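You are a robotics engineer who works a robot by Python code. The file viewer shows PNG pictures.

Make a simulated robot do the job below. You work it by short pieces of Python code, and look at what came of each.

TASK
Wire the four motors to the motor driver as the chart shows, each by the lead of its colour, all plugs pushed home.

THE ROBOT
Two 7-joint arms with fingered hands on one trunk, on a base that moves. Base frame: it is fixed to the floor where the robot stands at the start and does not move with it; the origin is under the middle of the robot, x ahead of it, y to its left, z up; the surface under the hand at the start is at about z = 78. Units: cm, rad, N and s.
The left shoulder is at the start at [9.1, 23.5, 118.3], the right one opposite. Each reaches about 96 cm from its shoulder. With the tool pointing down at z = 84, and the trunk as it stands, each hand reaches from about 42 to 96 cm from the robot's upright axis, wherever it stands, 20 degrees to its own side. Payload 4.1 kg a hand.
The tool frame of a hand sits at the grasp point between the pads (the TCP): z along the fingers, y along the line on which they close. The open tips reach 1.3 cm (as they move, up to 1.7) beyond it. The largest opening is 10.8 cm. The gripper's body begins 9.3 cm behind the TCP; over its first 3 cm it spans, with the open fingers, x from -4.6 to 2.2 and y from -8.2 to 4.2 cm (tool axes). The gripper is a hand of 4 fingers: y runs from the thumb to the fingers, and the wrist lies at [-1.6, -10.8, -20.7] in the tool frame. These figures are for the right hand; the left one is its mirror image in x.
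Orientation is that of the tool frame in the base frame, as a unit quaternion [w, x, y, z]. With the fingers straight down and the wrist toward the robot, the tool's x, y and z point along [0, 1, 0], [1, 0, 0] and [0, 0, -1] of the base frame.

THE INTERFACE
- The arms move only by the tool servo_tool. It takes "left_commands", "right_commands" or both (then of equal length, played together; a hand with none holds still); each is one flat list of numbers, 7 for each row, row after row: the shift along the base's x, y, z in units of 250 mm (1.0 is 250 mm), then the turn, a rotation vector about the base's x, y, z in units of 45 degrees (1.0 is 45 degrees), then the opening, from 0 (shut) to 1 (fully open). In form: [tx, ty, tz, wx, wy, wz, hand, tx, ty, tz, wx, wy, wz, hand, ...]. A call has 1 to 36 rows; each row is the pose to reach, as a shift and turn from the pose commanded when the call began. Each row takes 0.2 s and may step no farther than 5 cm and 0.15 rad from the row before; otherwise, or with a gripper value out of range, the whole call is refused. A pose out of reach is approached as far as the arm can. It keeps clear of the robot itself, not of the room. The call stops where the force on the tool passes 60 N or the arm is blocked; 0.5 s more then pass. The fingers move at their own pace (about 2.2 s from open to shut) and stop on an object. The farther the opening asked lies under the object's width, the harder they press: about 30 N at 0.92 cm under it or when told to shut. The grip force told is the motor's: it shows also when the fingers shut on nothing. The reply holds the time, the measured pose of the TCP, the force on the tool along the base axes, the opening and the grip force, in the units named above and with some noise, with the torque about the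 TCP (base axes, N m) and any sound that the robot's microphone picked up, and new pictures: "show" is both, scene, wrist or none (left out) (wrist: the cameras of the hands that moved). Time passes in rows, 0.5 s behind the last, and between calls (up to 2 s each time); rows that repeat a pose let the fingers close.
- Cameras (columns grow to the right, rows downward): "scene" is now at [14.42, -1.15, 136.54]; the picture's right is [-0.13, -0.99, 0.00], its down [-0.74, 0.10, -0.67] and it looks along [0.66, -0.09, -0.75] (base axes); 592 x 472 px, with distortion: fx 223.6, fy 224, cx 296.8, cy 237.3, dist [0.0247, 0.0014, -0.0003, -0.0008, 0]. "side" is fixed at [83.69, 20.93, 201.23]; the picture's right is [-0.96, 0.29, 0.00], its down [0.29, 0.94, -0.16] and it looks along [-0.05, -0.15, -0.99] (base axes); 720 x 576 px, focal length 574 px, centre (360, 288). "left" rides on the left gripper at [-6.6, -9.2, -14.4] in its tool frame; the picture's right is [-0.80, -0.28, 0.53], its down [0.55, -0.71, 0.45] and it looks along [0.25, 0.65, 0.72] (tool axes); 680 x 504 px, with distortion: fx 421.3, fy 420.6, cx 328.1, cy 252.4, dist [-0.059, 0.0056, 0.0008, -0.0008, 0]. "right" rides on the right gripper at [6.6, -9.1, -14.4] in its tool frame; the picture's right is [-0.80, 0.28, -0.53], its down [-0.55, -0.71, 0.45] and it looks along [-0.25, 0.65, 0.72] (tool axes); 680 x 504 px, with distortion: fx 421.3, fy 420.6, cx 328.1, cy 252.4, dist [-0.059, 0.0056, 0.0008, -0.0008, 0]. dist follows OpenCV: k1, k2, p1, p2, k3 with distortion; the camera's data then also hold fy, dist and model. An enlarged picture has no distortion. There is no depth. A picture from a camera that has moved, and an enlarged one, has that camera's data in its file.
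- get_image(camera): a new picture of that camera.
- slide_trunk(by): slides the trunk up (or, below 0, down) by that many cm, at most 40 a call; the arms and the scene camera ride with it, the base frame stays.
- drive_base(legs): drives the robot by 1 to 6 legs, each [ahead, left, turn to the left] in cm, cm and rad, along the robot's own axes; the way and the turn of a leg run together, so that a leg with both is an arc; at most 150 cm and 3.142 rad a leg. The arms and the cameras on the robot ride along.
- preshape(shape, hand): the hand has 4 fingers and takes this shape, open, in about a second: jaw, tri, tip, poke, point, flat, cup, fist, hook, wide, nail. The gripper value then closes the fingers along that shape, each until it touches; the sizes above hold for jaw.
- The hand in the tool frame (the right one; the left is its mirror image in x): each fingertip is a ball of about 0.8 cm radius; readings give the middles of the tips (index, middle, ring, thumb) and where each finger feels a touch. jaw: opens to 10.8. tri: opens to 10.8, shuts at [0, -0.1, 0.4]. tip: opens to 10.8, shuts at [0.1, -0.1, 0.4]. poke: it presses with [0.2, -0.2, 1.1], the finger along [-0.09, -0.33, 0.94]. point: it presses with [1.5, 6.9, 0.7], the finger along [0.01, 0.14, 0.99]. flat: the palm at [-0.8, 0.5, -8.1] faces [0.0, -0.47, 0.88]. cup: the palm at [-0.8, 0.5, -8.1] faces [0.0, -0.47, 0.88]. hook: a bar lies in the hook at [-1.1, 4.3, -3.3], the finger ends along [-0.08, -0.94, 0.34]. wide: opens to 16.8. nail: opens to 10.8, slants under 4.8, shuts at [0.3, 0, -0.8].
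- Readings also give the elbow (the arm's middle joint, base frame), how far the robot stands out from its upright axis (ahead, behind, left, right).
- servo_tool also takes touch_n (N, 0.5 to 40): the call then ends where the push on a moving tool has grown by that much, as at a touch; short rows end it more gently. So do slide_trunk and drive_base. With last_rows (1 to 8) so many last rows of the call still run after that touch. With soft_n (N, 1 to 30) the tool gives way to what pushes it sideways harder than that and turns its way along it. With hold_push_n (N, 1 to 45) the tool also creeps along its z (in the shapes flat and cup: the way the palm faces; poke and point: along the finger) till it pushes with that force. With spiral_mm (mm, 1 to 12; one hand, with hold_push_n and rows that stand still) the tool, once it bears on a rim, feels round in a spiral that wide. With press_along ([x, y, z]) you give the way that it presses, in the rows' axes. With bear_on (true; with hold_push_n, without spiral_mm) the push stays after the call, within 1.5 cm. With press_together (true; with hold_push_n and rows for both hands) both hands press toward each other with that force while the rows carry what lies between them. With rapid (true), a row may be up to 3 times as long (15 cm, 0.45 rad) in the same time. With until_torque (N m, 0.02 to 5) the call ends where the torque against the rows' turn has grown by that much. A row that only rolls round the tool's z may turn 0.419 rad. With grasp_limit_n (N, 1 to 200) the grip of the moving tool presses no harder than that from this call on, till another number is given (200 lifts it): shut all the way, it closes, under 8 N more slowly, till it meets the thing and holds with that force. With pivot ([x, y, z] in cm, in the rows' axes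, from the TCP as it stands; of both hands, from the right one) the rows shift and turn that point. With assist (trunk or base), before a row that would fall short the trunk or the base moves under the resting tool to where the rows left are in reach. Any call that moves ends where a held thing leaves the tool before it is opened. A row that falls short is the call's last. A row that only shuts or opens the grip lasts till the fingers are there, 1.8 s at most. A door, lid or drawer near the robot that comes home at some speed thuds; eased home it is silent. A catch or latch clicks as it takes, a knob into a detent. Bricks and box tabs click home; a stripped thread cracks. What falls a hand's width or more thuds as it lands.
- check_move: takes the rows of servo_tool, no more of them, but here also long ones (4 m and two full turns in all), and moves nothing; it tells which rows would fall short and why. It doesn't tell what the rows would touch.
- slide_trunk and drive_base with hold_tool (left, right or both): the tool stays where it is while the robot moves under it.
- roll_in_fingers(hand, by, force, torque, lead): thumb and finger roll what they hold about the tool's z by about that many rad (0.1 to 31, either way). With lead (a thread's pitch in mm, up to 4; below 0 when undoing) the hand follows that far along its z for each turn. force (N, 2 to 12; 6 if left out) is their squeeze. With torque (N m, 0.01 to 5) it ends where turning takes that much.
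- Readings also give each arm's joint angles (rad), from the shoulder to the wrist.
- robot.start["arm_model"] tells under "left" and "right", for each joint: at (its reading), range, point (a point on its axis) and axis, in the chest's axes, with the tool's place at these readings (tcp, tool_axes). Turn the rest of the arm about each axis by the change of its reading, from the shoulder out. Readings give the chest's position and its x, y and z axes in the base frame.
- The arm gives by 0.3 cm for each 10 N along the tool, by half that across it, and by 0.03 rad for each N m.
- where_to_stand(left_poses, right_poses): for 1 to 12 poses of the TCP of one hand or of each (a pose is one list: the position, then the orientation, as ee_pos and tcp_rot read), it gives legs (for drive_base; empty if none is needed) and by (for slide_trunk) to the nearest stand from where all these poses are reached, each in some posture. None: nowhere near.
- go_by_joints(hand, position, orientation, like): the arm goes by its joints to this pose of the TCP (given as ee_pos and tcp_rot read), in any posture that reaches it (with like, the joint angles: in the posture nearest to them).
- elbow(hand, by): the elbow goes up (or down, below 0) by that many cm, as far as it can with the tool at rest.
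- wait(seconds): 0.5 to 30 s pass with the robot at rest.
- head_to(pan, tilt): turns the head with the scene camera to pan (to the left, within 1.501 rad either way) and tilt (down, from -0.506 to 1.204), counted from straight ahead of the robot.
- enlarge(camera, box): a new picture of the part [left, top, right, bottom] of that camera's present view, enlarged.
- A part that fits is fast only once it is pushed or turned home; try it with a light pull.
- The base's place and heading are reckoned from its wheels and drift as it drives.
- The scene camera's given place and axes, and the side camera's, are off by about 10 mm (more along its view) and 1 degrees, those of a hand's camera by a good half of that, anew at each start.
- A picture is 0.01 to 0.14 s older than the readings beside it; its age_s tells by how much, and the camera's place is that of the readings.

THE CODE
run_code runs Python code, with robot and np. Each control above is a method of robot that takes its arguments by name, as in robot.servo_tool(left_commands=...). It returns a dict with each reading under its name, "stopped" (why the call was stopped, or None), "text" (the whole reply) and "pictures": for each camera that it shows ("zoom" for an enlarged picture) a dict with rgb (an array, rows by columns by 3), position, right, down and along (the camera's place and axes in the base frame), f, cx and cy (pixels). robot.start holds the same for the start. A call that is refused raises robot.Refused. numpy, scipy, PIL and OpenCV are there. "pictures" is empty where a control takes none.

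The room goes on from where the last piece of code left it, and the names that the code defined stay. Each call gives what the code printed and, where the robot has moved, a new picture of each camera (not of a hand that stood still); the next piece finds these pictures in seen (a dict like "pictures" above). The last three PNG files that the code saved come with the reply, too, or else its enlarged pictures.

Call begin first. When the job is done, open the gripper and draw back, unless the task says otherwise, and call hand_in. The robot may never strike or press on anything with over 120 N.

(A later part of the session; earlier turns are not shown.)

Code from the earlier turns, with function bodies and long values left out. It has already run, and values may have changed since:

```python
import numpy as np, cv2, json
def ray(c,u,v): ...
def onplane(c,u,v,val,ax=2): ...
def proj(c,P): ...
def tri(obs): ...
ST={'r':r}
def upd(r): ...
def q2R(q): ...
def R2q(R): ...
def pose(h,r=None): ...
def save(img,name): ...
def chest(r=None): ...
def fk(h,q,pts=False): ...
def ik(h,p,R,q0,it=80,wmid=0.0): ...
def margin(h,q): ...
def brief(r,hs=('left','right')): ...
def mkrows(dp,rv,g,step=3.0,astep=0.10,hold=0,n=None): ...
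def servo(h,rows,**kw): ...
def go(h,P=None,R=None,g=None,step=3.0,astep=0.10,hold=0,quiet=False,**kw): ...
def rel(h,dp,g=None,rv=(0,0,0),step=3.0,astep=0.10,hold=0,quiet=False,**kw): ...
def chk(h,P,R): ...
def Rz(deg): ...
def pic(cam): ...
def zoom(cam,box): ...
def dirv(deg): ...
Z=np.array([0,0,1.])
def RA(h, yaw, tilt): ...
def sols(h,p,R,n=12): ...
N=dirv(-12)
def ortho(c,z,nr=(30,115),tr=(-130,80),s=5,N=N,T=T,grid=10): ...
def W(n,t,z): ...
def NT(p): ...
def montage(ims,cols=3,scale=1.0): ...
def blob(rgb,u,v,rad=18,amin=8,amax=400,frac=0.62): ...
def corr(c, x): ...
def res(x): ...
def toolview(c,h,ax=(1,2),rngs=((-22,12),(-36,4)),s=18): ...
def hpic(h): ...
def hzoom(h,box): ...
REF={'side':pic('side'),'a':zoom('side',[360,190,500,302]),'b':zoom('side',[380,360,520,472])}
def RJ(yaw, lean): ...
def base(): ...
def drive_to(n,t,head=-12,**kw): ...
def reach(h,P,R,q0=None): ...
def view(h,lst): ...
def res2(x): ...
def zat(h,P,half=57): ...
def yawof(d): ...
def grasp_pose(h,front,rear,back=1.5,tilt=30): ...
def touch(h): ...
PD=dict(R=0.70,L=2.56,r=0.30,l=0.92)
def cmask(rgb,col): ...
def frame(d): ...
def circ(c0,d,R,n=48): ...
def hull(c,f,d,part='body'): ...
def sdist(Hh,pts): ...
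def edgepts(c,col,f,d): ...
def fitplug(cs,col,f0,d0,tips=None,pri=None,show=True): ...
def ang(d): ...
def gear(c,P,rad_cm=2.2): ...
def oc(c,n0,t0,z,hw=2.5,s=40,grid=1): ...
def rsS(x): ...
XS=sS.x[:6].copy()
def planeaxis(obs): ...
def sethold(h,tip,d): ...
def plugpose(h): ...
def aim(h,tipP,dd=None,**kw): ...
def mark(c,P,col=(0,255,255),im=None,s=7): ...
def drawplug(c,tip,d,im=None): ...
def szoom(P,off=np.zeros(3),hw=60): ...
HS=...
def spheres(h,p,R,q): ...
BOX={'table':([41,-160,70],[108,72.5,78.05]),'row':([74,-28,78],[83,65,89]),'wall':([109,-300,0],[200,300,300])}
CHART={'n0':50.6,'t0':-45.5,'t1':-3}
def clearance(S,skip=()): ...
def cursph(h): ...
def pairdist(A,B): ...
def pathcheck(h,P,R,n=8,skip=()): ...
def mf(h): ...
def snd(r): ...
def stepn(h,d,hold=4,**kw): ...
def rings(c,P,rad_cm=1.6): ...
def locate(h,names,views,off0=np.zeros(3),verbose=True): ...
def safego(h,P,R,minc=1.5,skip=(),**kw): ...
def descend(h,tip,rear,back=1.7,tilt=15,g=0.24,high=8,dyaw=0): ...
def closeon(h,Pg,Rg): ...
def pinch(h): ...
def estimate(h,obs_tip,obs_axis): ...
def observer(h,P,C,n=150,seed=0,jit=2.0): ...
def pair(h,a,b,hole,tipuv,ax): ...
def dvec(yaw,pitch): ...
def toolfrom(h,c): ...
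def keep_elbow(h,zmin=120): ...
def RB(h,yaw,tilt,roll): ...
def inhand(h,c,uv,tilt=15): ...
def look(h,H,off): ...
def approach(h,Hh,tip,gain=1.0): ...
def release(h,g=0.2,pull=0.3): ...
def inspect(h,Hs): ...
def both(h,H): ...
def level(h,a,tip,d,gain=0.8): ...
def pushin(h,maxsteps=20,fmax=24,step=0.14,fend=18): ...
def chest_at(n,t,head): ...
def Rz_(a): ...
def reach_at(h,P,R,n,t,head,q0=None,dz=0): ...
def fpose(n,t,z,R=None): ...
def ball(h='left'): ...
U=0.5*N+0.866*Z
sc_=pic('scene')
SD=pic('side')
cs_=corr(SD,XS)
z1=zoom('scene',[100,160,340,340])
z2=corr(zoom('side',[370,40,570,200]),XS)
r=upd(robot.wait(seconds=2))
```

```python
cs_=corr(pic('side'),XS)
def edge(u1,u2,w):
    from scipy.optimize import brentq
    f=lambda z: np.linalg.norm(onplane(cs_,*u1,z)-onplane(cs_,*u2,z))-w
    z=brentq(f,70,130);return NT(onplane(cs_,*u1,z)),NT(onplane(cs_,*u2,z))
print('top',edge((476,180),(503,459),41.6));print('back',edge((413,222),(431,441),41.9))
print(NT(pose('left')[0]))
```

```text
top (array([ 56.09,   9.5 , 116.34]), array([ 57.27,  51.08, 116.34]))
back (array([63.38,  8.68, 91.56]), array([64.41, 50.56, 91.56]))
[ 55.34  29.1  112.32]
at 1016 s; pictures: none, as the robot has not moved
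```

```python
r=rel('left',2.6*N-7.5*Z,rv=[0,0,np.radians(1.5)],step=0.6,astep=0.02,hold=4)
for i in range(14):
    r=stepn('left',-0.4*Z,hold=3)
    if mf('left')[2]>-1.7: break
```

```text
t 1020.5 stopped=None
 left pos [ 62.75  16.44 104.69] F [ 0.3 -0.4 -2.3] mean [-0.01 -0.18 -2.7 ] w 0.00 gf 30.2 q [ 1.99  0.89 -1.95  1.61 -1.13  1.11 -2.37]
  > left_touch: [[-1.03, 0.24, 0.44], [0.96, 0.13, 0.54], [2.63, -0.17, -0.04], [-0.1, -0.09, 0.17]]
[ 57.9   29.02 104.41] F [-0.07  0.09 -2.63] w 0.0 gf 30.1 left_touch: [[-0.95, 0.3, 0.5], [0.97, 0.18, 0.5], [2.6, -0.13, -0.07], [-0.16,  []
[ 57.94  29.01 103.99] F [ 0.14 -0.04 -2.88] w 0.0 gf 30.1 left_touch: [[-1.0, 0.3, 0.52], [0.94, 0.08, 0.48], [2.52, -0.26, -0.1], [-0.07, []
[ 57.94  29.16 103.56] F [-0.24 -0.18 -2.89] w 0.0 gf 30.2 left_touch: [[-1.01, 0.33, 0.54], [0.94, 0.04, 0.46], [2.62, -0.21, -0.08], [-0. []
[ 57.99  29.01 103.24] F [-0.01  0.05 -2.54] w 0.0 gf 30.1 left_touch: [[-1.01, 0.32, 0.49], [0.93, 0.17, 0.45], [2.62, -0.29, -0.08], [-0. []
[ 57.83  29.03 102.84] F [ 0.08 -0.27 -2.62] w 0.0 gf 29.9 left_touch: [[-0.9, 0.35, 0.46], [0.87, 0.06, 0.51], [2.56, -0.19, -0.08], [-0.0 []
[ 57.77  29.08 102.41] F [-0.34  0.03 -2.79] w 0.0 gf 30.2 left_touch: [[-1.05, 0.32, 0.5], [0.95, 0.19, 0.56], [2.62, -0.17, -0.05], [-0.0 []
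[ 57.96  29.04 102.1 ] F [ 0.   -0.5  -2.01] w 0.0 gf 29.9 left_touch: [[-0.98, 0.32, 0.55], [0.94, 0.1, 0.52], [2.6, -0.19, -0.11], [-0.09 []
[ 57.95  28.91 101.8 ] F [-0.13 -0.53 -1.04] w 0.0 gf 30.1 left_touch: [[-1.06, 0.27, 0.45], [0.91, 0.12, 0.46], [2.59, -0.2, -0.13], [-0.1 []
at 1031 s; pictures: scene, left, side
```

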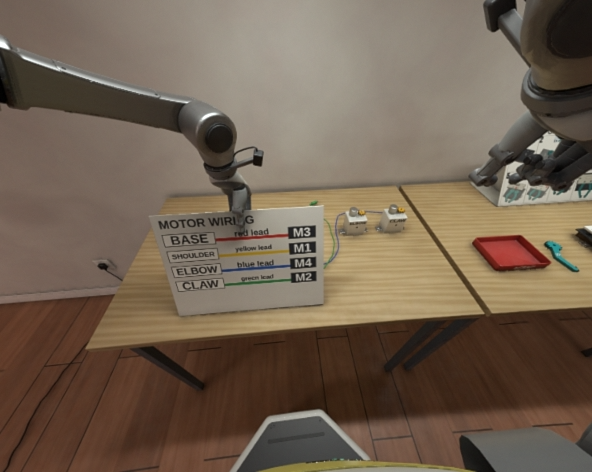

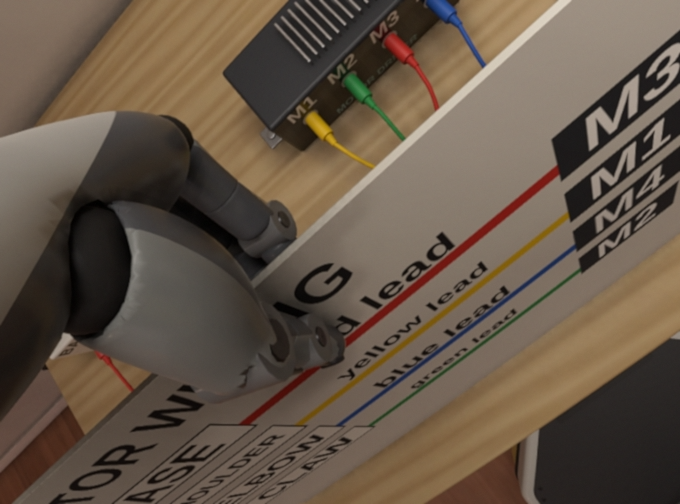

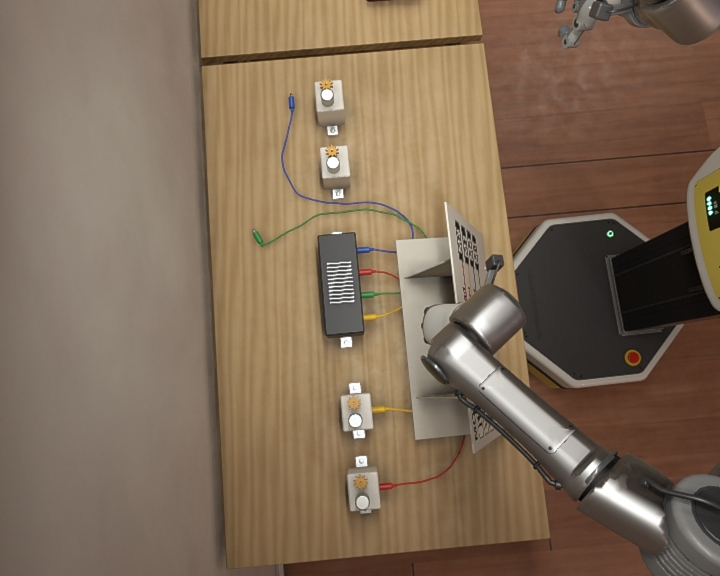

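```python
for i in range(7):
    F=mf('left')
    dz=-0.2 if F[2]<-0.3 else (0.0 if F[2]<1.5 else 0.08)
    r=stepn('left',0.35*N+dz*Z,hold=3)
    if pose('left')[0]@N>60.1: break
z=zoom('side',[330,190,530,350]);z2=zoom('side',[340,340,540,500]);save(montage([z['rgb'],z2['rgb']],2),'a.png')
```

```text
[ 58.21  29.15 101.49] F [ 0.31 -0.54 -0.32] w 0.0 gf 29.9 left_touch: [[-0.97, 0.28, 0.52], [0.9, 0.07, 0.48], [2.58, -0.23, -0.03], [-0.1 []
[ 58.66  29.07 101.3 ] F [-0.41 -0.86  0.42] w 0.0 gf 30.0 left_touch: [[-0.93, 0.29, 0.46], [0.91, 0.13, 0.46], [2.67, -0.12, -0.16], [-0. []
[ 58.81  28.98 101.21] F [-0.58 -0.4   0.04] w 0.0 gf 29.6 left_touch: [[-1.07, 0.26, 0.45], [0.89, 0.12, 0.37], [2.58, -0.33, -0.1], [-0.1 []
[ 59.28  29.02 101.34] F [-0.65 -1.07  0.65] w 0.0 gf 30.0 left_touch: [[-1.03, 0.3, 0.4], [0.87, 0.14, 0.42], [2.65, -0.2, -0.32], [-0.11, []
[ 59.69  29.   101.47] F [-0.64 -0.61  0.49] w 0.0 gf 30.3 left_touch: [[-1.09, 0.25, 0.44], [0.9, 0.17, 0.38], [2.6, -0.1, -0.22], [-0.12, []
[ 60.04  29.18 101.39] F [-1.   -0.15 -0.08] w 0.0 gf 30.3 left_touch: [[-0.99, 0.28, 0.36], [0.94, 0.08, 0.4], [2.51, -0.08, -0.22], [-0.1 []
[ 60.22  29.07 101.3 ] F [-1.34 -0.73  0.56] w 0.0 gf 29.9 left_touch: [[-1.04, 0.33, 0.41], [0.94, 0.1, 0.42], [2.59, -0.14, -0.23], [-0.0 []
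at 1043 s; pictures: scene, left, side, a.png
```

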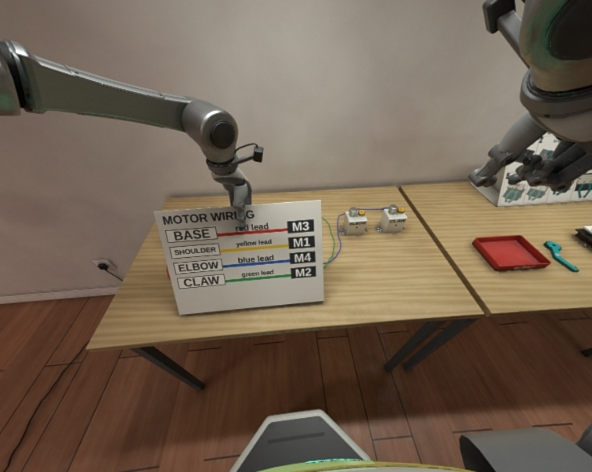

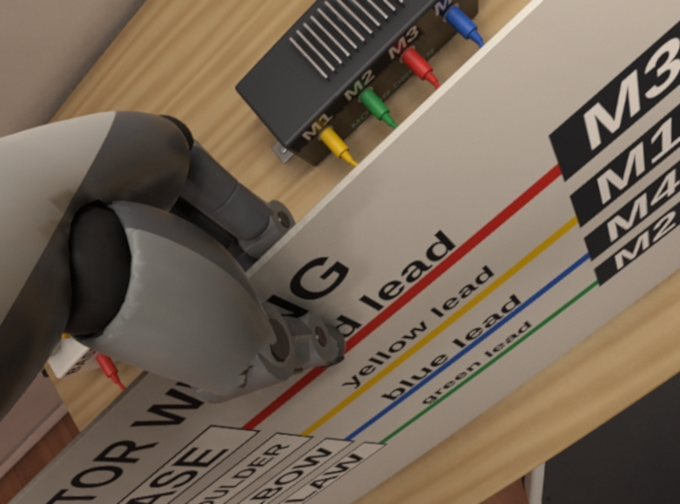

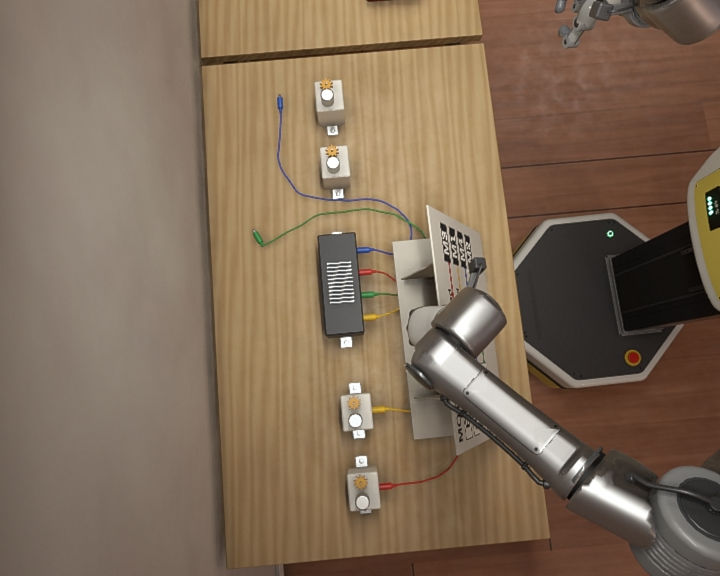

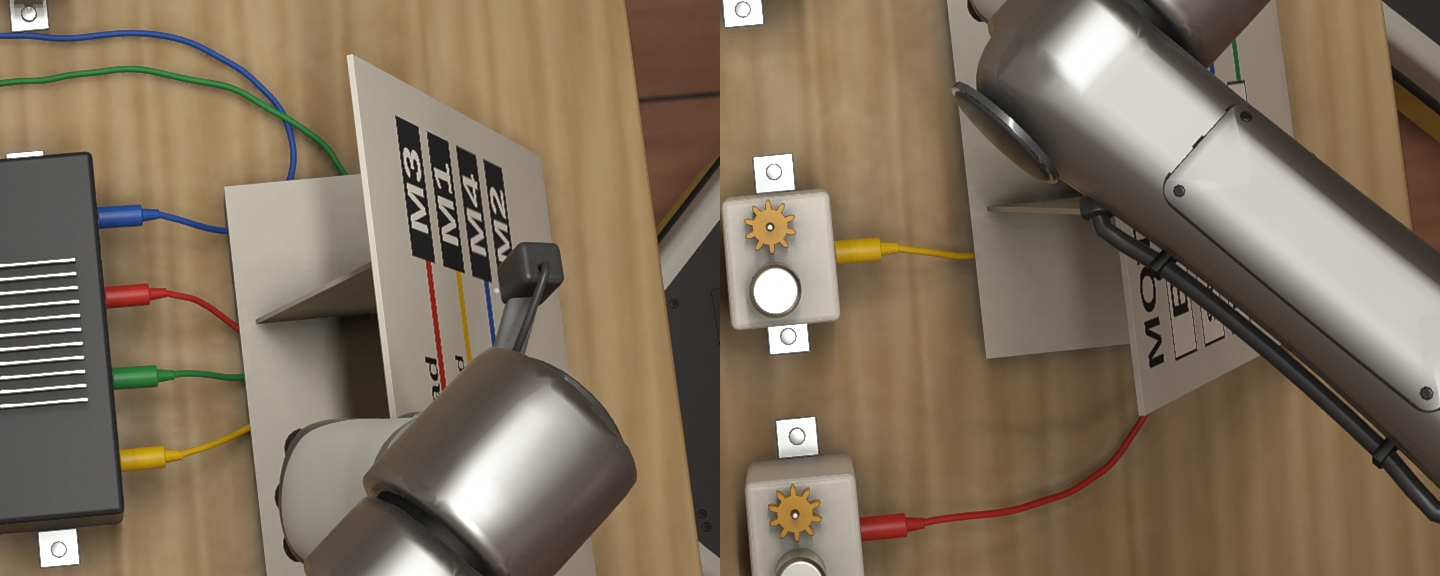

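```python
r=stepn('left',-0.25*N,hold=3)
r=rel('left',[0,0,0],g=0.15,hold=4);print(snd(r))
r=rel('left',[0,0,0],g=0.5,hold=4,quiet=True);print(snd(r))
r=rel('left',11*U,step=0.8,touch_n=3,hold=1)
r=upd(robot.wait(seconds=2))
```

```text
[ 60.08  28.93 101.32] F [-0.99 -0.51 -0.06] w 0.0 gf 30.1 left_touch: [[-1.03, 0.3, 0.35], [0.88, 0.06, 0.46], [2.61, -0.1, -0.2], [-0.11, []
t 1049.0 stopped=None
 left pos [ 64.8   16.03 101.26] F [-0.6  0.4  0.1] mean [-0.5  -0.16  0.44] w 1.59 gf 0.1 q [ 1.92  0.84 -1.96  1.54 -1.15  1.07 -2.4 ]
  > left_touch: [-, -, -, [0.17, -0.94, 0.28]]
[]
[]
t 1055.9 stopped=None
 left pos [ 70.07  14.81 110.76] F [ 0.1 -0.6 -0.4] w 5.09 gf 0.0 q [ 1.98  0.81 -1.9   1.26 -1.02  1.28 -2.6 ]
at 1058 s; pictures: scene, left, side
```

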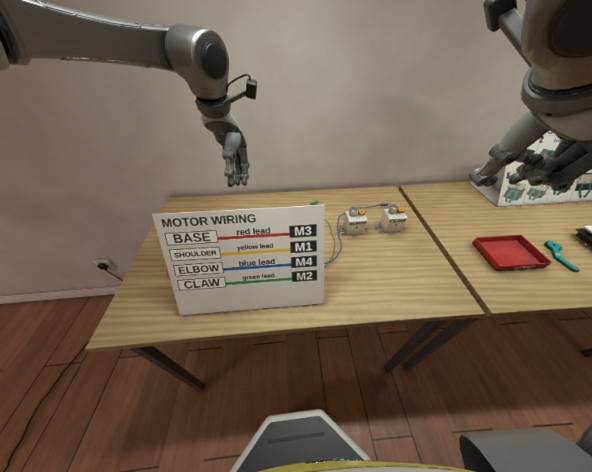

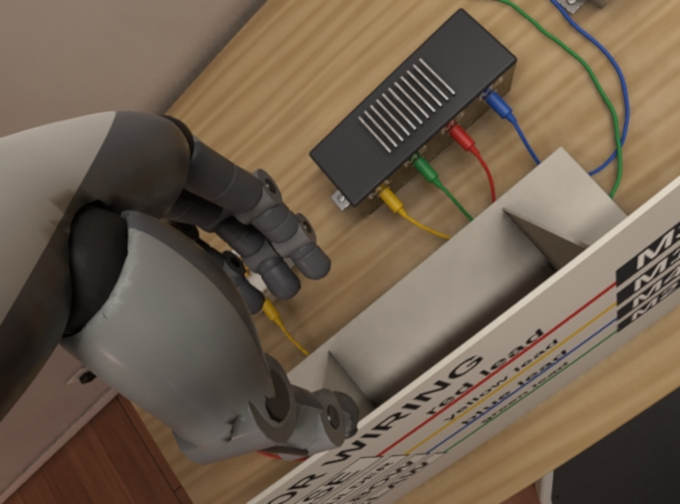

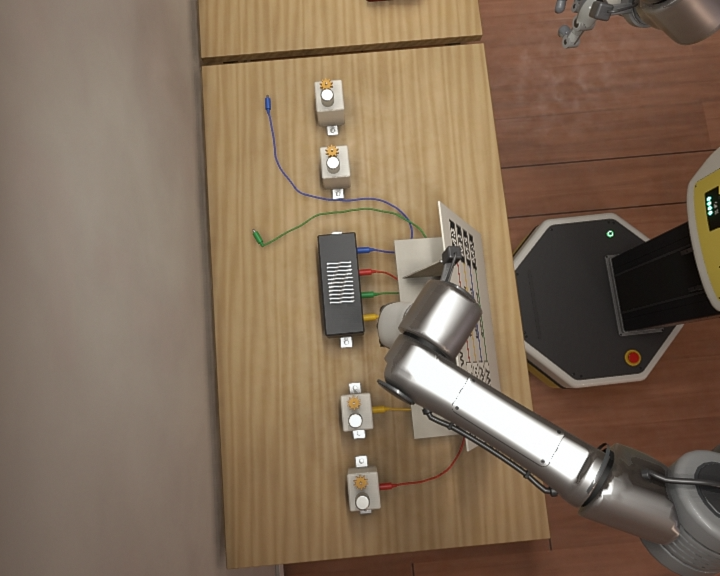

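```python
r=rel('left',6*Z,step=2,quiet=True)
cs_=corr(pic('side'),XS)
print('top',edge((439,201),(468,450),41.6));print('back',edge((395,240),(414,438),41.9))
print(reach('left',W(70,-5,112),RA('left',-12,15)))
r=safego('left',W(70,70,118),None,step=2.5,skip=('chart',),quiet=True)
r=upd(robot.wait(seconds=1))
z=zoom('side',[360,190,500,302]);z2=zoom('side',[380,360,520,472]);save(montage([z['rgb'],z2['rgb'],REF['a']['rgb'] if isinstance(REF['a'],dict) else REF['a'],REF['b']['rgb'] if isinstance(REF['b'],dict) else REF['b']],2),'a.png')
```

```text
top (array([ 60.33,   9.21, 105.98]), array([ 60.29,  50.81, 105.98]))
back (array([66.21,  9.15, 79.6 ]), array([66.46, 51.05, 79.6 ]))
e 0.390 q [ 2.08 -0.38 -2.57  0.03 -0.43  1.96 -0.94] m 0.00 elbow [ 37.3   14.56 125.8 ]
Traceback (most recent call last):
  File "code146", line 5, in <module>
    r=safego('left',W(70,70,118),None,step=2.5,skip=('chart',),quiet=True)
  File "code56", line 6, in safego
    if bad or o['-err']<-0.01: raise RuntimeError('unsafe %s'%o)
                               ^^^^^^^^^^^^^^^^^^^^^^^^^^^^^^^^^
RuntimeError: unsafe {'table': 36.77, 'row': 26.57, 'wall': 28.76, 'chart': 37.24, 'arm': 32.15, 'margin': 0.0, '-err': -0.68}
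at 1059 s; pictures: scene, left, side
```

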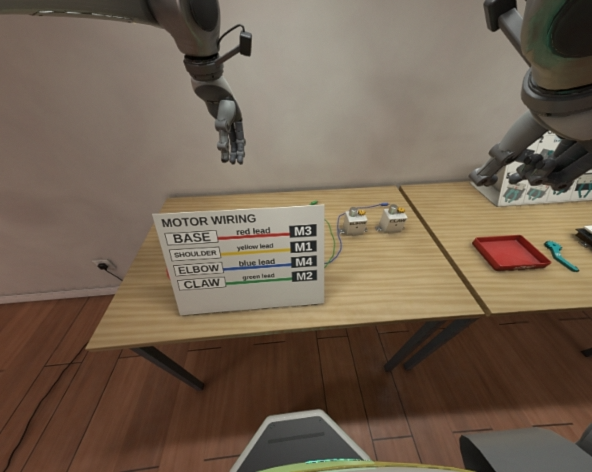

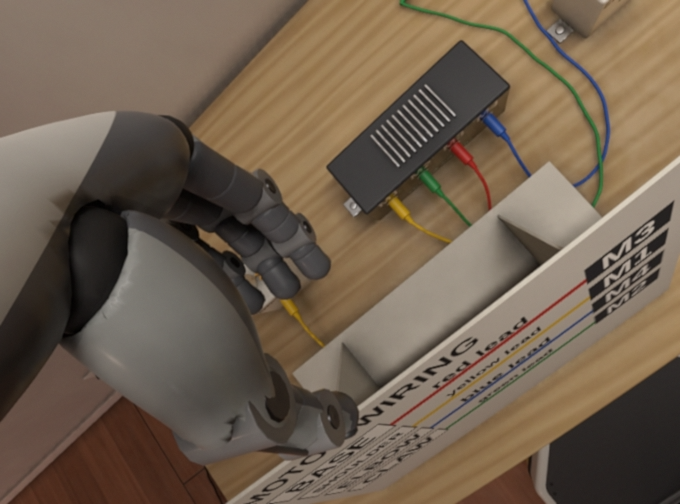

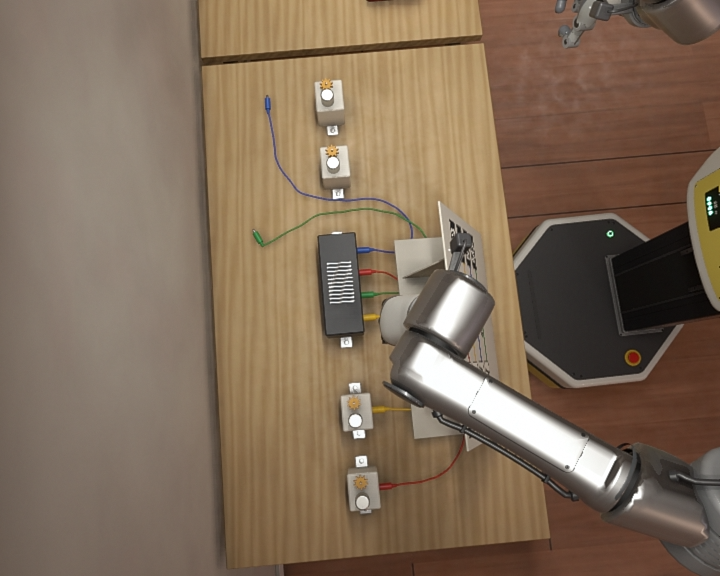

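```python
CHART.update(n0=45.5,t0=8.5,t1=51.5)
BOX['chart9']=([46,8.5,78],[67,51.5,81]);BOX['chart8']=None;del BOX['chart8']
BOX['charttop']=([58,8.5,100],[62,51.5,106.5])
q0=np.array([1.45,0.6,-1.75,1.2,-2.0,1.2,-1.0])
for st in [(12,-10,-12),(12,-15,-12),(11,-20,-12),(11,-20,0),(11,-30,-12),(11,-15,-25)]:
    print(st)
    print('  green',reach_at('left',W(96,5.5,78.3),RA('left',-77,15),*st,q0=q0))
    print('  CLAW ',reach_at('left',W(72,-22.4,82),RA('left',-12,15),*st,q0=q0))
    print('  blue ',reach_at('left',W(91.5,-25,78.3),RA('left',-95,15),*st,q0=q0))
    print('  ELBOW',reach_at('left',W(72,-7.4,82),RA('left',-12,15),*st,q0=q0))
SD=pic('side');save(ortho(corr(SD,XS),78.5,nr=(45,108),tr=(-45,30),s=14),'a.png')
```

```text
(12, -10, -12)
  green e 0.000 q [ 1.33  0.54 -1.66  0.75 -1.92  0.63 -1.81] m 0.71 elbow [ 57.7   21.48 113.55]
  CLAW  e 0.000 q [ 1.64 -0.14 -1.86  0.73 -1.63  1.65 -0.3 ] m 0.26 elbow [ 54.3   -5.87 116.96]
  blue  e 0.000 q [ 1.39 -0.06 -1.56  0.24 -1.8   0.63 -2.16] m 0.20 elbow [ 55.07  -0.95 109.81]
  ELBOW e 0.000 q [ 1.67  0.24 -1.95  1.27 -1.66  1.52 -0.12] m 0.48 elbow [ 58.96   7.13 122.09]
(12, -15, -12)
  green e 0.000 q [ 1.3   0.62 -1.63  0.76 -1.89  0.59 -1.9 ] m 0.73 elbow [ 56.75  19.79 113.41]
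  CLAW  e 0.000 q [ 1.66 -0.   -1.9   0.95 -1.61  1.6  -0.21] m 0.40 elbow [ 56.62  -6.43 119.22]
  blue  e 0.000 q [ 1.4   0.13 -1.65  0.54 -1.86  0.63 -1.97] m 0.51 elbow [ 57.63   0.89 111.74]
  ELBOW e 0.000 q [ 1.65  0.36 -1.96  1.38 -1.71  1.5  -0.1 ] m 0.51 elbow [ 59.33   6.52 122.92]
(11, -20, -12)
  green e 0.000 q [ 1.24  0.66 -1.57  0.67 -1.77  0.55 -2.12] m 0.64 elbow [ 54.84  16.6  112.2 ]
  CLAW  e 0.000 q [ 1.66  0.12 -1.93  1.09 -1.63  1.56 -0.19] m 0.45 elbow [ 57.07  -7.2  120.53]
  blue  e 0.000 q [ 1.38  0.25 -1.65  0.63 -1.85  0.6  -1.99] m 0.60 elbow [ 57.31   0.19 112.21]
  ELBOW e 0.000 q [ 1.63  0.47 -1.96  1.44 -1.78  1.48 -0.14] m 0.52 elbow [ 58.2    6.   123.19]
(11, -20, 0)
  green e 0.234 q [ 1.28  0.1  -1.37  0.03 -1.39  0.55 -2.86] m 0.00 elbow [ 51.17   4.7  107.79]
  CLAW  e 0.000 q [ 1.68 -0.15 -1.87  0.82 -1.68  1.57 -0.37] m 0.25 elbow [ 51.4   -7.87 118.05]
  blue  e 0.600 q [ 1.38 -0.24 -1.38  0.03 -1.6   0.55 -2.68] m 0.00 elbow [ 49.27  -8.42 108.93]
  ELBOW e 0.000 q [ 1.67  0.21 -1.93  1.23 -1.76  1.47 -0.29] m 0.54 elbow [ 53.44   5.25 121.94]
(11, -30, -12)
  green e 0.000 q [ 1.13  0.74 -1.4   0.55 -1.57  0.52 -2.54] m 0.46 elbow [ 52.53  10.33 109.99]
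  CLAW  e 0.000 q [ 1.65  0.35 -1.96  1.35 -1.72  1.5  -0.13] m 0.51 elbow [ 58.34  -8.5  122.66]
  blue  e 0.000 q [ 1.35  0.48 -1.65  0.83 -1.87  0.55 -2.01] m 0.80 elbow [ 57.15  -0.92 113.4 ]
  ELBOW e 0.000 q [ 1.56  0.71 -1.93  1.58 -1.92  1.47 -0.2 ] m 0.54 elbow [ 56.26   5.22 123.38]
(11, -15, -25)
  green e 0.000 q [ 1.19  0.97 -1.58  1.01 -2.04  0.62 -1.7 ] m 0.83 elbow [ 59.11  21.95 115.32]
  CLAW  e 0.000 q [ 1.62  0.29 -1.95  1.19 -1.59  1.58 -0.06] m 0.43 elbow [ 61.41  -6.68 121.14]
  blue  e 0.000 q [ 1.38  0.5  -1.7   0.9  -2.04  0.67 -1.64] m 0.82 elbow [ 62.78   3.48 114.78]
  ELBOW e 0.000 q [ 1.58  0.65 -1.97  1.57 -1.75  1.52  0.01] m 0.48 elbow [ 63.19   6.74 123.36]
at 1059 s; pictures: a.png
```

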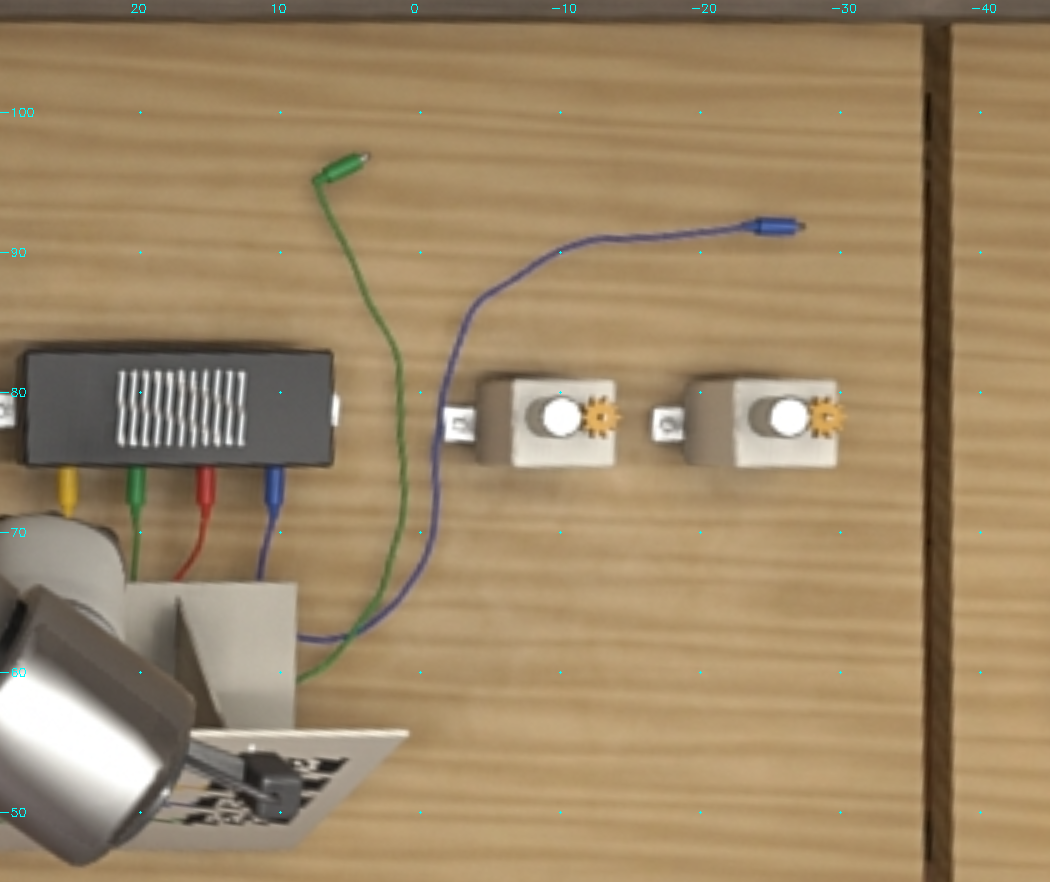

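```python
def armclear(h,P,R,q,c,C):
    S=HS.copy()
    if h=='left': S[:,0]*=-1
    S[:,:3]=P+S[:,:3]@R.T
    J=c+fk(h,q,True)[2]@C.T;out=[S]
    for a_,b_,r_ in((J[3],J[5],5.5),(J[1],J[3],6.5)): out.append(np.array([np.r_[a_+(b_-a_)*f,r_] for f in np.linspace(0,1,14)]))
    cl=clearance(np.vstack(out));return min(cl['chart'],cl['charttop']),NT(J[3])
rg=np.random.default_rng(0)
Pg_=W(96,5.5,78.3);Rg_=RA('left',-77,15)
for st in [(12,-5,-25),(12,-15,-25),(12,-15,-40),(12,-25,-30),(14,-15,-30)]:
  for dz in (0,8):
    c,C=chest_at(*st);c=c+dz*Z;res_=[]
    for i in range(14):
        qs=q0+rg.normal(0,0.35,7)*np.array([1,0.5,1.5,0.3,1.5,0.5,1])
        q,e=ik('left',C.T@(Pg_-c),C.T@Rg_,qs,it=40)
        if e<2e-3 and q[5]>0.2:
            cl,el=armclear('left',Pg_,Rg_,q,c,C);res_.append((cl,margin('left',q).min(),el,q))
    res_=[x for x in res_ if x[1]>0.2];res_.sort(key=lambda x:-x[0])
    if res_: print(st,dz,'clear %.1f m %.2f'%res_[0][:2],res_[0][2],res_[0][3],'| worst %.1f'%res_[-1][0])
```

```text
(12, -5, -25) 0 clear 6.0 m 0.21 [ 64.13  18.37 122.58] [ 1.58  0.66 -2.35  1.01 -1.75  0.42 -1.26] | worst -4.6
(12, -5, -25) 8 clear 4.5 m 0.66 [ 62.97  20.89 120.35] [ 1.27  0.66 -1.91  0.83 -2.02  0.52 -1.4 ] | worst 0.7
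(12, -15, -25) 0 clear 5.5 m 0.21 [ 62.93  15.21 122.85] [ 1.53  0.84 -2.35  1.04 -1.74  0.31 -1.4 ] | worst -5.5
(12, -15, -25) 8 clear 5.5 m 0.35 [ 62.74  14.45 122.93] [ 1.32  0.76 -2.21  0.84 -1.79  0.29 -1.44] | worst -0.4
(12, -15, -40) 0 clear 7.9 m 0.26 [ 66.02  15.33 125.15] [ 1.47  1.23 -2.3   1.28 -2.15  0.37 -1.06] | worst -1.0
(12, -15, -40) 8 clear 8.9 m 0.30 [ 67.33  12.33 126.71] [ 1.29  1.08 -2.26  1.13 -2.32  0.32 -0.85] | worst 4.1
(12, -25, -30) 0 clear 2.6 m 0.66 [ 59.57  15.32 119.65] [ 1.23  1.21 -1.9   1.06 -1.77  0.35 -1.8 ] | worst -2.0
(12, -25, -30) 8 clear 3.2 m 0.79 [ 59.85  13.45 120.55] [ 1.04  1.08 -1.77  0.87 -1.77  0.28 -1.87] | worst -2.6
(14, -15, -30) 0 clear 6.9 m 0.39 [ 65.18  18.18 123.54] [ 1.47  1.05 -2.18  1.24 -2.1   0.44 -1.19] | worst 3.8
(14, -15, -30) 8 clear 8.6 m 0.24 [ 66.88  12.9  126.3 ] [ 1.39  0.86 -2.33  1.07 -2.21  0.32 -0.9 ] | worst -5.4
at 1059 s; pictures: none, as the robot has not moved
```

```python
r=safego('left',W(62,35,120),RA('left',-40,15),step=2.5)
r=upd(robot.preshape(shape='nail',hand='left'));r=rel('left',[0,0,0],g=0.24,hold=3,quiet=True)
r=upd(robot.slide_trunk(by=8))
r=drive_to(5,-15,-12)
r=drive_to(12,-15,-40)
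print(NT(pose('left')[0]),NT(pose('right')[0]),NT(np.array(ST['r']['right_elbow'])),ST['r']['chest position'])
print(pathcheck('left',W(90,3,108),RA('left',-77,15)))
```

```text
t 1062.4 stopped=None
 left pos [ 68.17  21.27 120.02] F [-0.5  0.2  0.1] w 5.09 gf 0.1 q [ 2.46  0.9  -2.16  1.75 -1.41  1.33 -0.92]
  err 0.26 cm 0.010 rad
base [  4.95 -15.52   0.  ] -11.172677005051053 None
base [ 12.31 -15.01   0.  ] -40.33622877720995 None
[ 72.83 -30.13 128.14] [ 31.62 -62.32 130.22] [  4.74 -68.87 154.03] [9.35, -17.43, 126.93]
{'table': 29.03, 'row': 19.47, 'wall': 12.2, 'chart9': 33.64, 'charttop': 20.34, 'chart': 22.27, 'arm': 26.16, 'margin': 0.06, '-err': -0.0}
at 1073 s; pictures: scene, right, left, side
```

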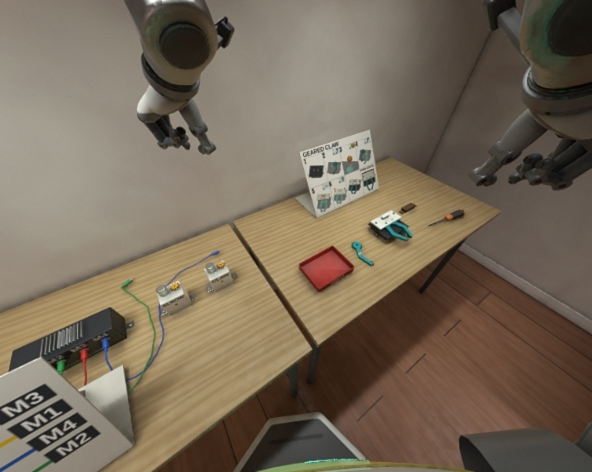

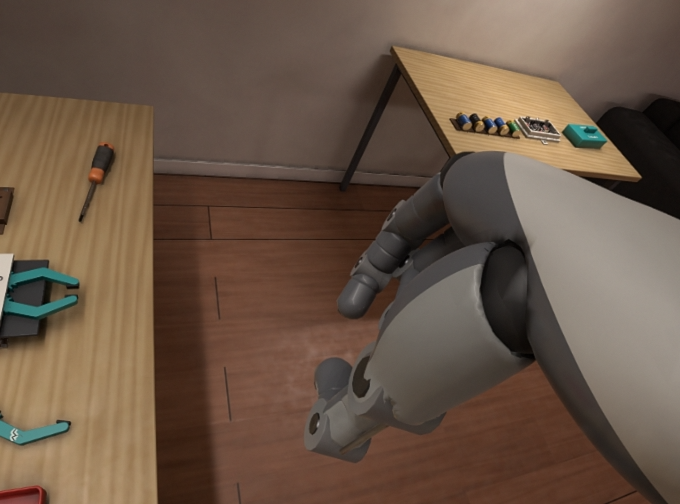

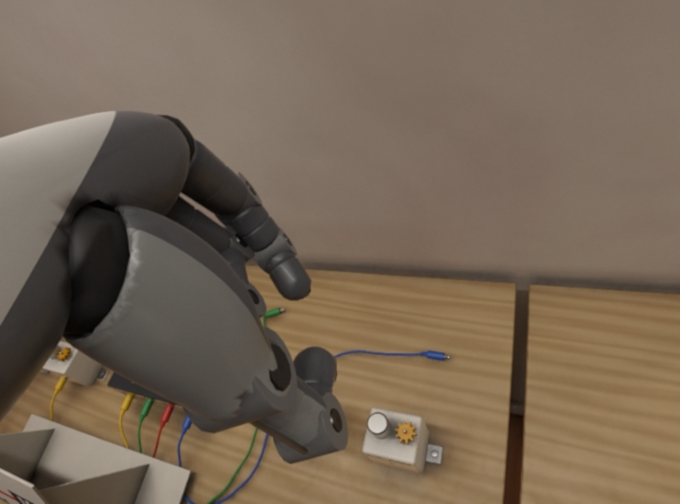

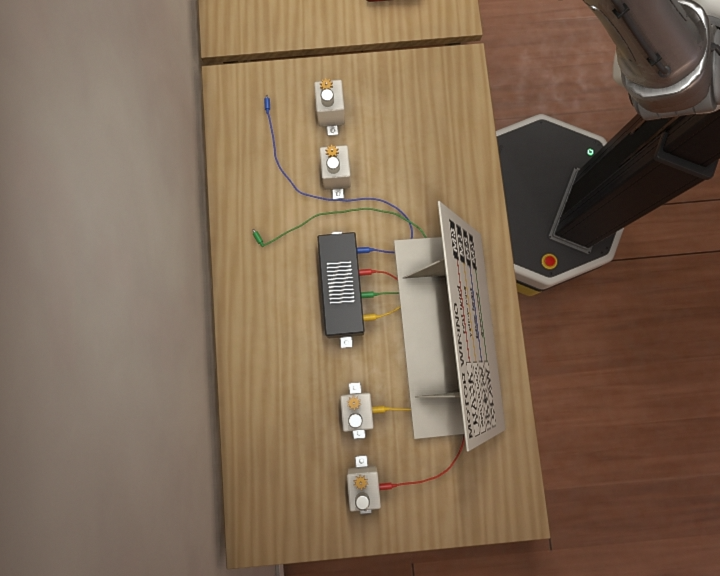

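```python
def nowclear(h='left'):
    p,R=pose(h);c,C=chest();cl,el=armclear(h,p,R,np.array(ST['r'][h+'_joint angles']),c,C);print('chart clearance %.1f elbow'%cl,el,ST['r'][h+'_joint angles']);return cl
r=safego('left',W(90,3,108),RA('left',-77,15),step=2.5,quiet=True);nowclear()
r=safego('left',W(94,4.5,95),RA('left',-77,15),step=2,quiet=True);cl=nowclear()
Pp=W(96.1,4.5,78.7)
if cl>9:
    r=safego('left',Pp+7.5*Z-0.5*dirv(-77),RA('left',-77,15),step=1.5,hold=3,touch_n=5);nowclear()
    a=zat('left',Pp,80);save(a['rgb'],'a.png')
```

```text
chart clearance 20.2 elbow [ 56.82  27.21 142.29] [1.915, 1.677, -2.162, 1.763, -1.96, 0.859, -1.466]
chart clearance 14.5 elbow [ 62.91  21.95 137.68] [1.583, 1.463, -2.149, 1.541, -2.117, 0.595, -1.25]
t 1084.4 stopped=None
 left pos [ 94.71 -15.07  86.09] F [ 0.1  0.8 -0.4] mean [ 0.01 -0.12  0.02] w 2.65 gf 0.1 q [ 1.37  1.3  -2.1   1.35 -2.23  0.47 -1.11]
  err 0.16 cm 0.003 rad
chart clearance 11.7 elbow [ 65.8   18.48 132.3 ] [1.368, 1.302, -2.1, 1.349, -2.225, 0.475, -1.107]
at 1084 s; pictures: scene, left, side, a.png
```

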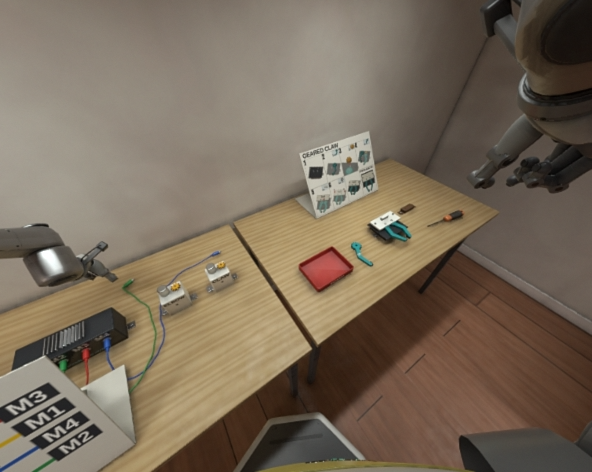

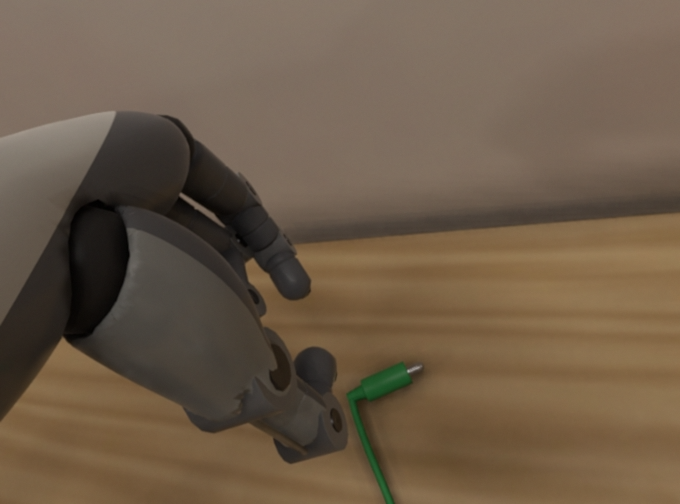

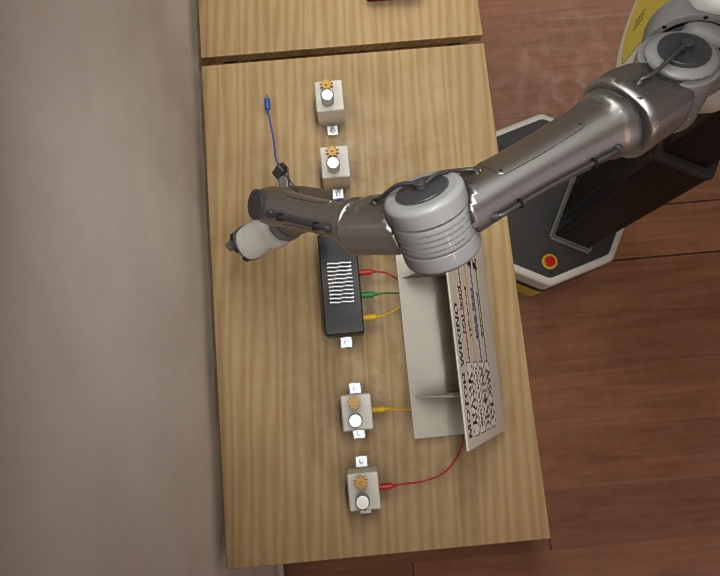

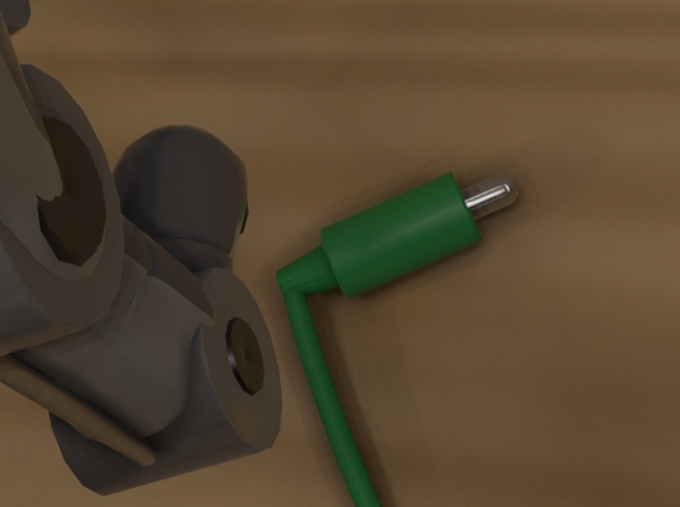

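```python
tip=onplane(a,519,187,78.7);rear=onplane(a,335,263,78.7)
print(NT(tip),NT(rear),np.linalg.norm(tip-rear),yawof(tip-rear))
G_=descend('left',tip,rear,high=5);nowclear()
upd(robot.wait(seconds=0.5))
d=(tip-rear)/np.linalg.norm(tip-rear)
b=zat('left',tip-1.5*d,60);save(montage([b['rgb'],drawplug(b,tip,d)],2),'a.png')
print(clearance(cursph('left')))
```

```text
[97.25  1.29 78.7 ] [95.83  4.53 78.7 ] 3.5371650846972953 -78.32479103227828
chart clearance 9.5 elbow [ 66.97  16.18 127.62] [1.236, 1.192, -2.032, 1.237, -2.33, 0.449, -1.009]
{'table': np.float64(1.2806033404134838), 'row': np.float64(4.495991367468814), 'wall': np.float64(6.093831605319011), 'chart9': np.float64(19.588543311178654), 'charttop': np.float64(9.710963021480042), 'chart': np.float64(11.523223151244103)}
at 1088 s; pictures: scene, left, side, a.png
```

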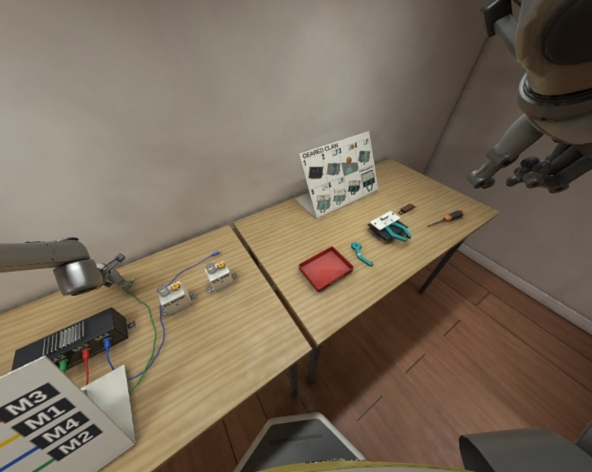

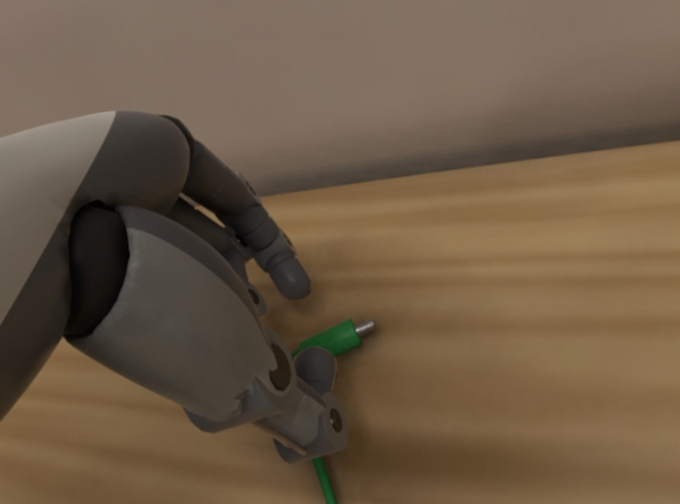

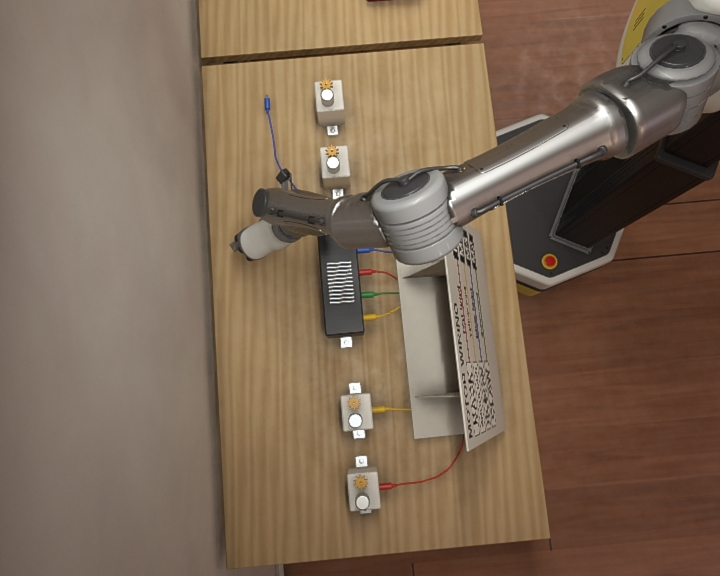

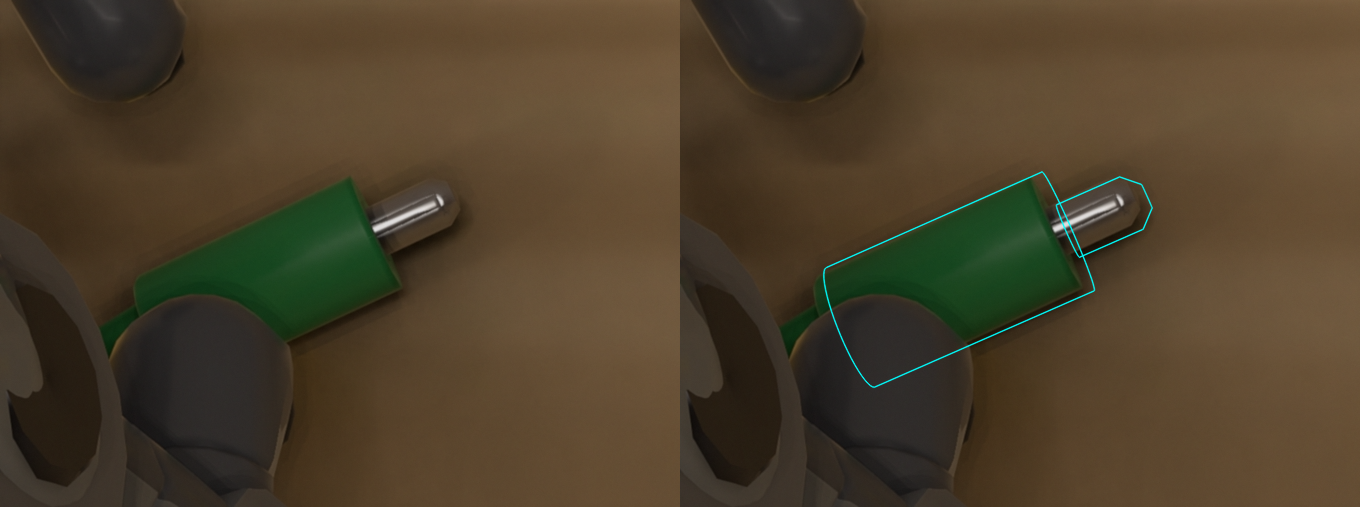

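```python
tip=onplane(b,459,203,78.7);front=tip-PD['l']*d
G_=grasp_pose('left',front.copy(),front-2.56*d,back=1.7,tilt=15)
r=go('left',G_[0]+2.0*Z,G_[1],step=0.5,hold=1,quiet=True,touch_n=4)
ok=closeon('left',*G_)
if ok:
    r=rel('left',[0,0,0],g=0.0,hold=6,grasp_limit_n=25)
    bG=zat('left',pose('left')[0]+0.8*d,55);save(bG['rgb'],'a.png')
nowclear()
```

```text
t 1093.2 stopped=stopped in row 9 (left hand): the force on the tool changed by as much as was asked; the commanded pose now lies on the row's line, as far along as the tool got
 left pos [ 94.87 -16.29  78.11] F [-0.2 -0.4  1.1] w 2.67 gf 0.0 q [ 1.18  1.15 -2.    1.19 -2.37  0.43 -0.98]
  > left_touch: [[0.33, 1.7, 0.01], -, -, -]
  > stopped in row 9 (left hand): the force on the tool changed by as much as was asked; the commanded pose now lies on the row's line, as far along as the tool got
  err 0.51 cm 0.004 rad
[0.04 0.09 0.  ] ['left_fingertips: [[-0.14, 2.11, -0.81], [1.05, -0.44, -5.1], [2.75, -0.79, -5.91], [0.03, -2.13, -0.84]]', 'left_touch: [[0.33, 1.7, 0.01], -, -, -]']
t 1096.8 stopped=None
 left pos [ 94.84 -16.29  78.06] F [1.1 0.6 3.2] mean [0.48 0.39 2.79] w 0.89 gf 5.0 q [ 1.18  1.15 -2.    1.18 -2.37  0.43 -0.98]
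  > left_touch: [[-0.22, 0.79, -0.58], -, -, [0.06, -0.4, -0.55]]
t 1097.8 stopped=None
 left pos [ 94.86 -16.49  80.27] F [ 0.4 -0.3 -0.7] mean [-0.23 -0.33  0.  ] w 0.85 gf 3.3 q [ 1.23  1.19 -2.02  1.23 -2.33  0.45 -1.02]
  > left_touch: [[-0.2, 0.78, -0.58], -, -, [-0.11, -0.52, -0.71]]
t 1099.7 stopped=None
 left pos [ 94.87 -16.5   80.29] F [ 0.6  1.3 -0.3] mean [-0.11  0.    0.08] w 0.71 gf 11.1 q [ 1.23  1.19 -2.02  1.23 -2.32  0.45 -1.03]
  > left_touch: [[-0.16, 0.73, -0.58], -, -, [-0.12, -0.42, -0.71]]
chart clearance 9.5 elbow [ 66.97  16.18 127.43] [1.229, 1.19, -2.021, 1.23, -2.323, 0.45, -1.026]
at 1100 s; pictures: scene, left, side, a.png
```

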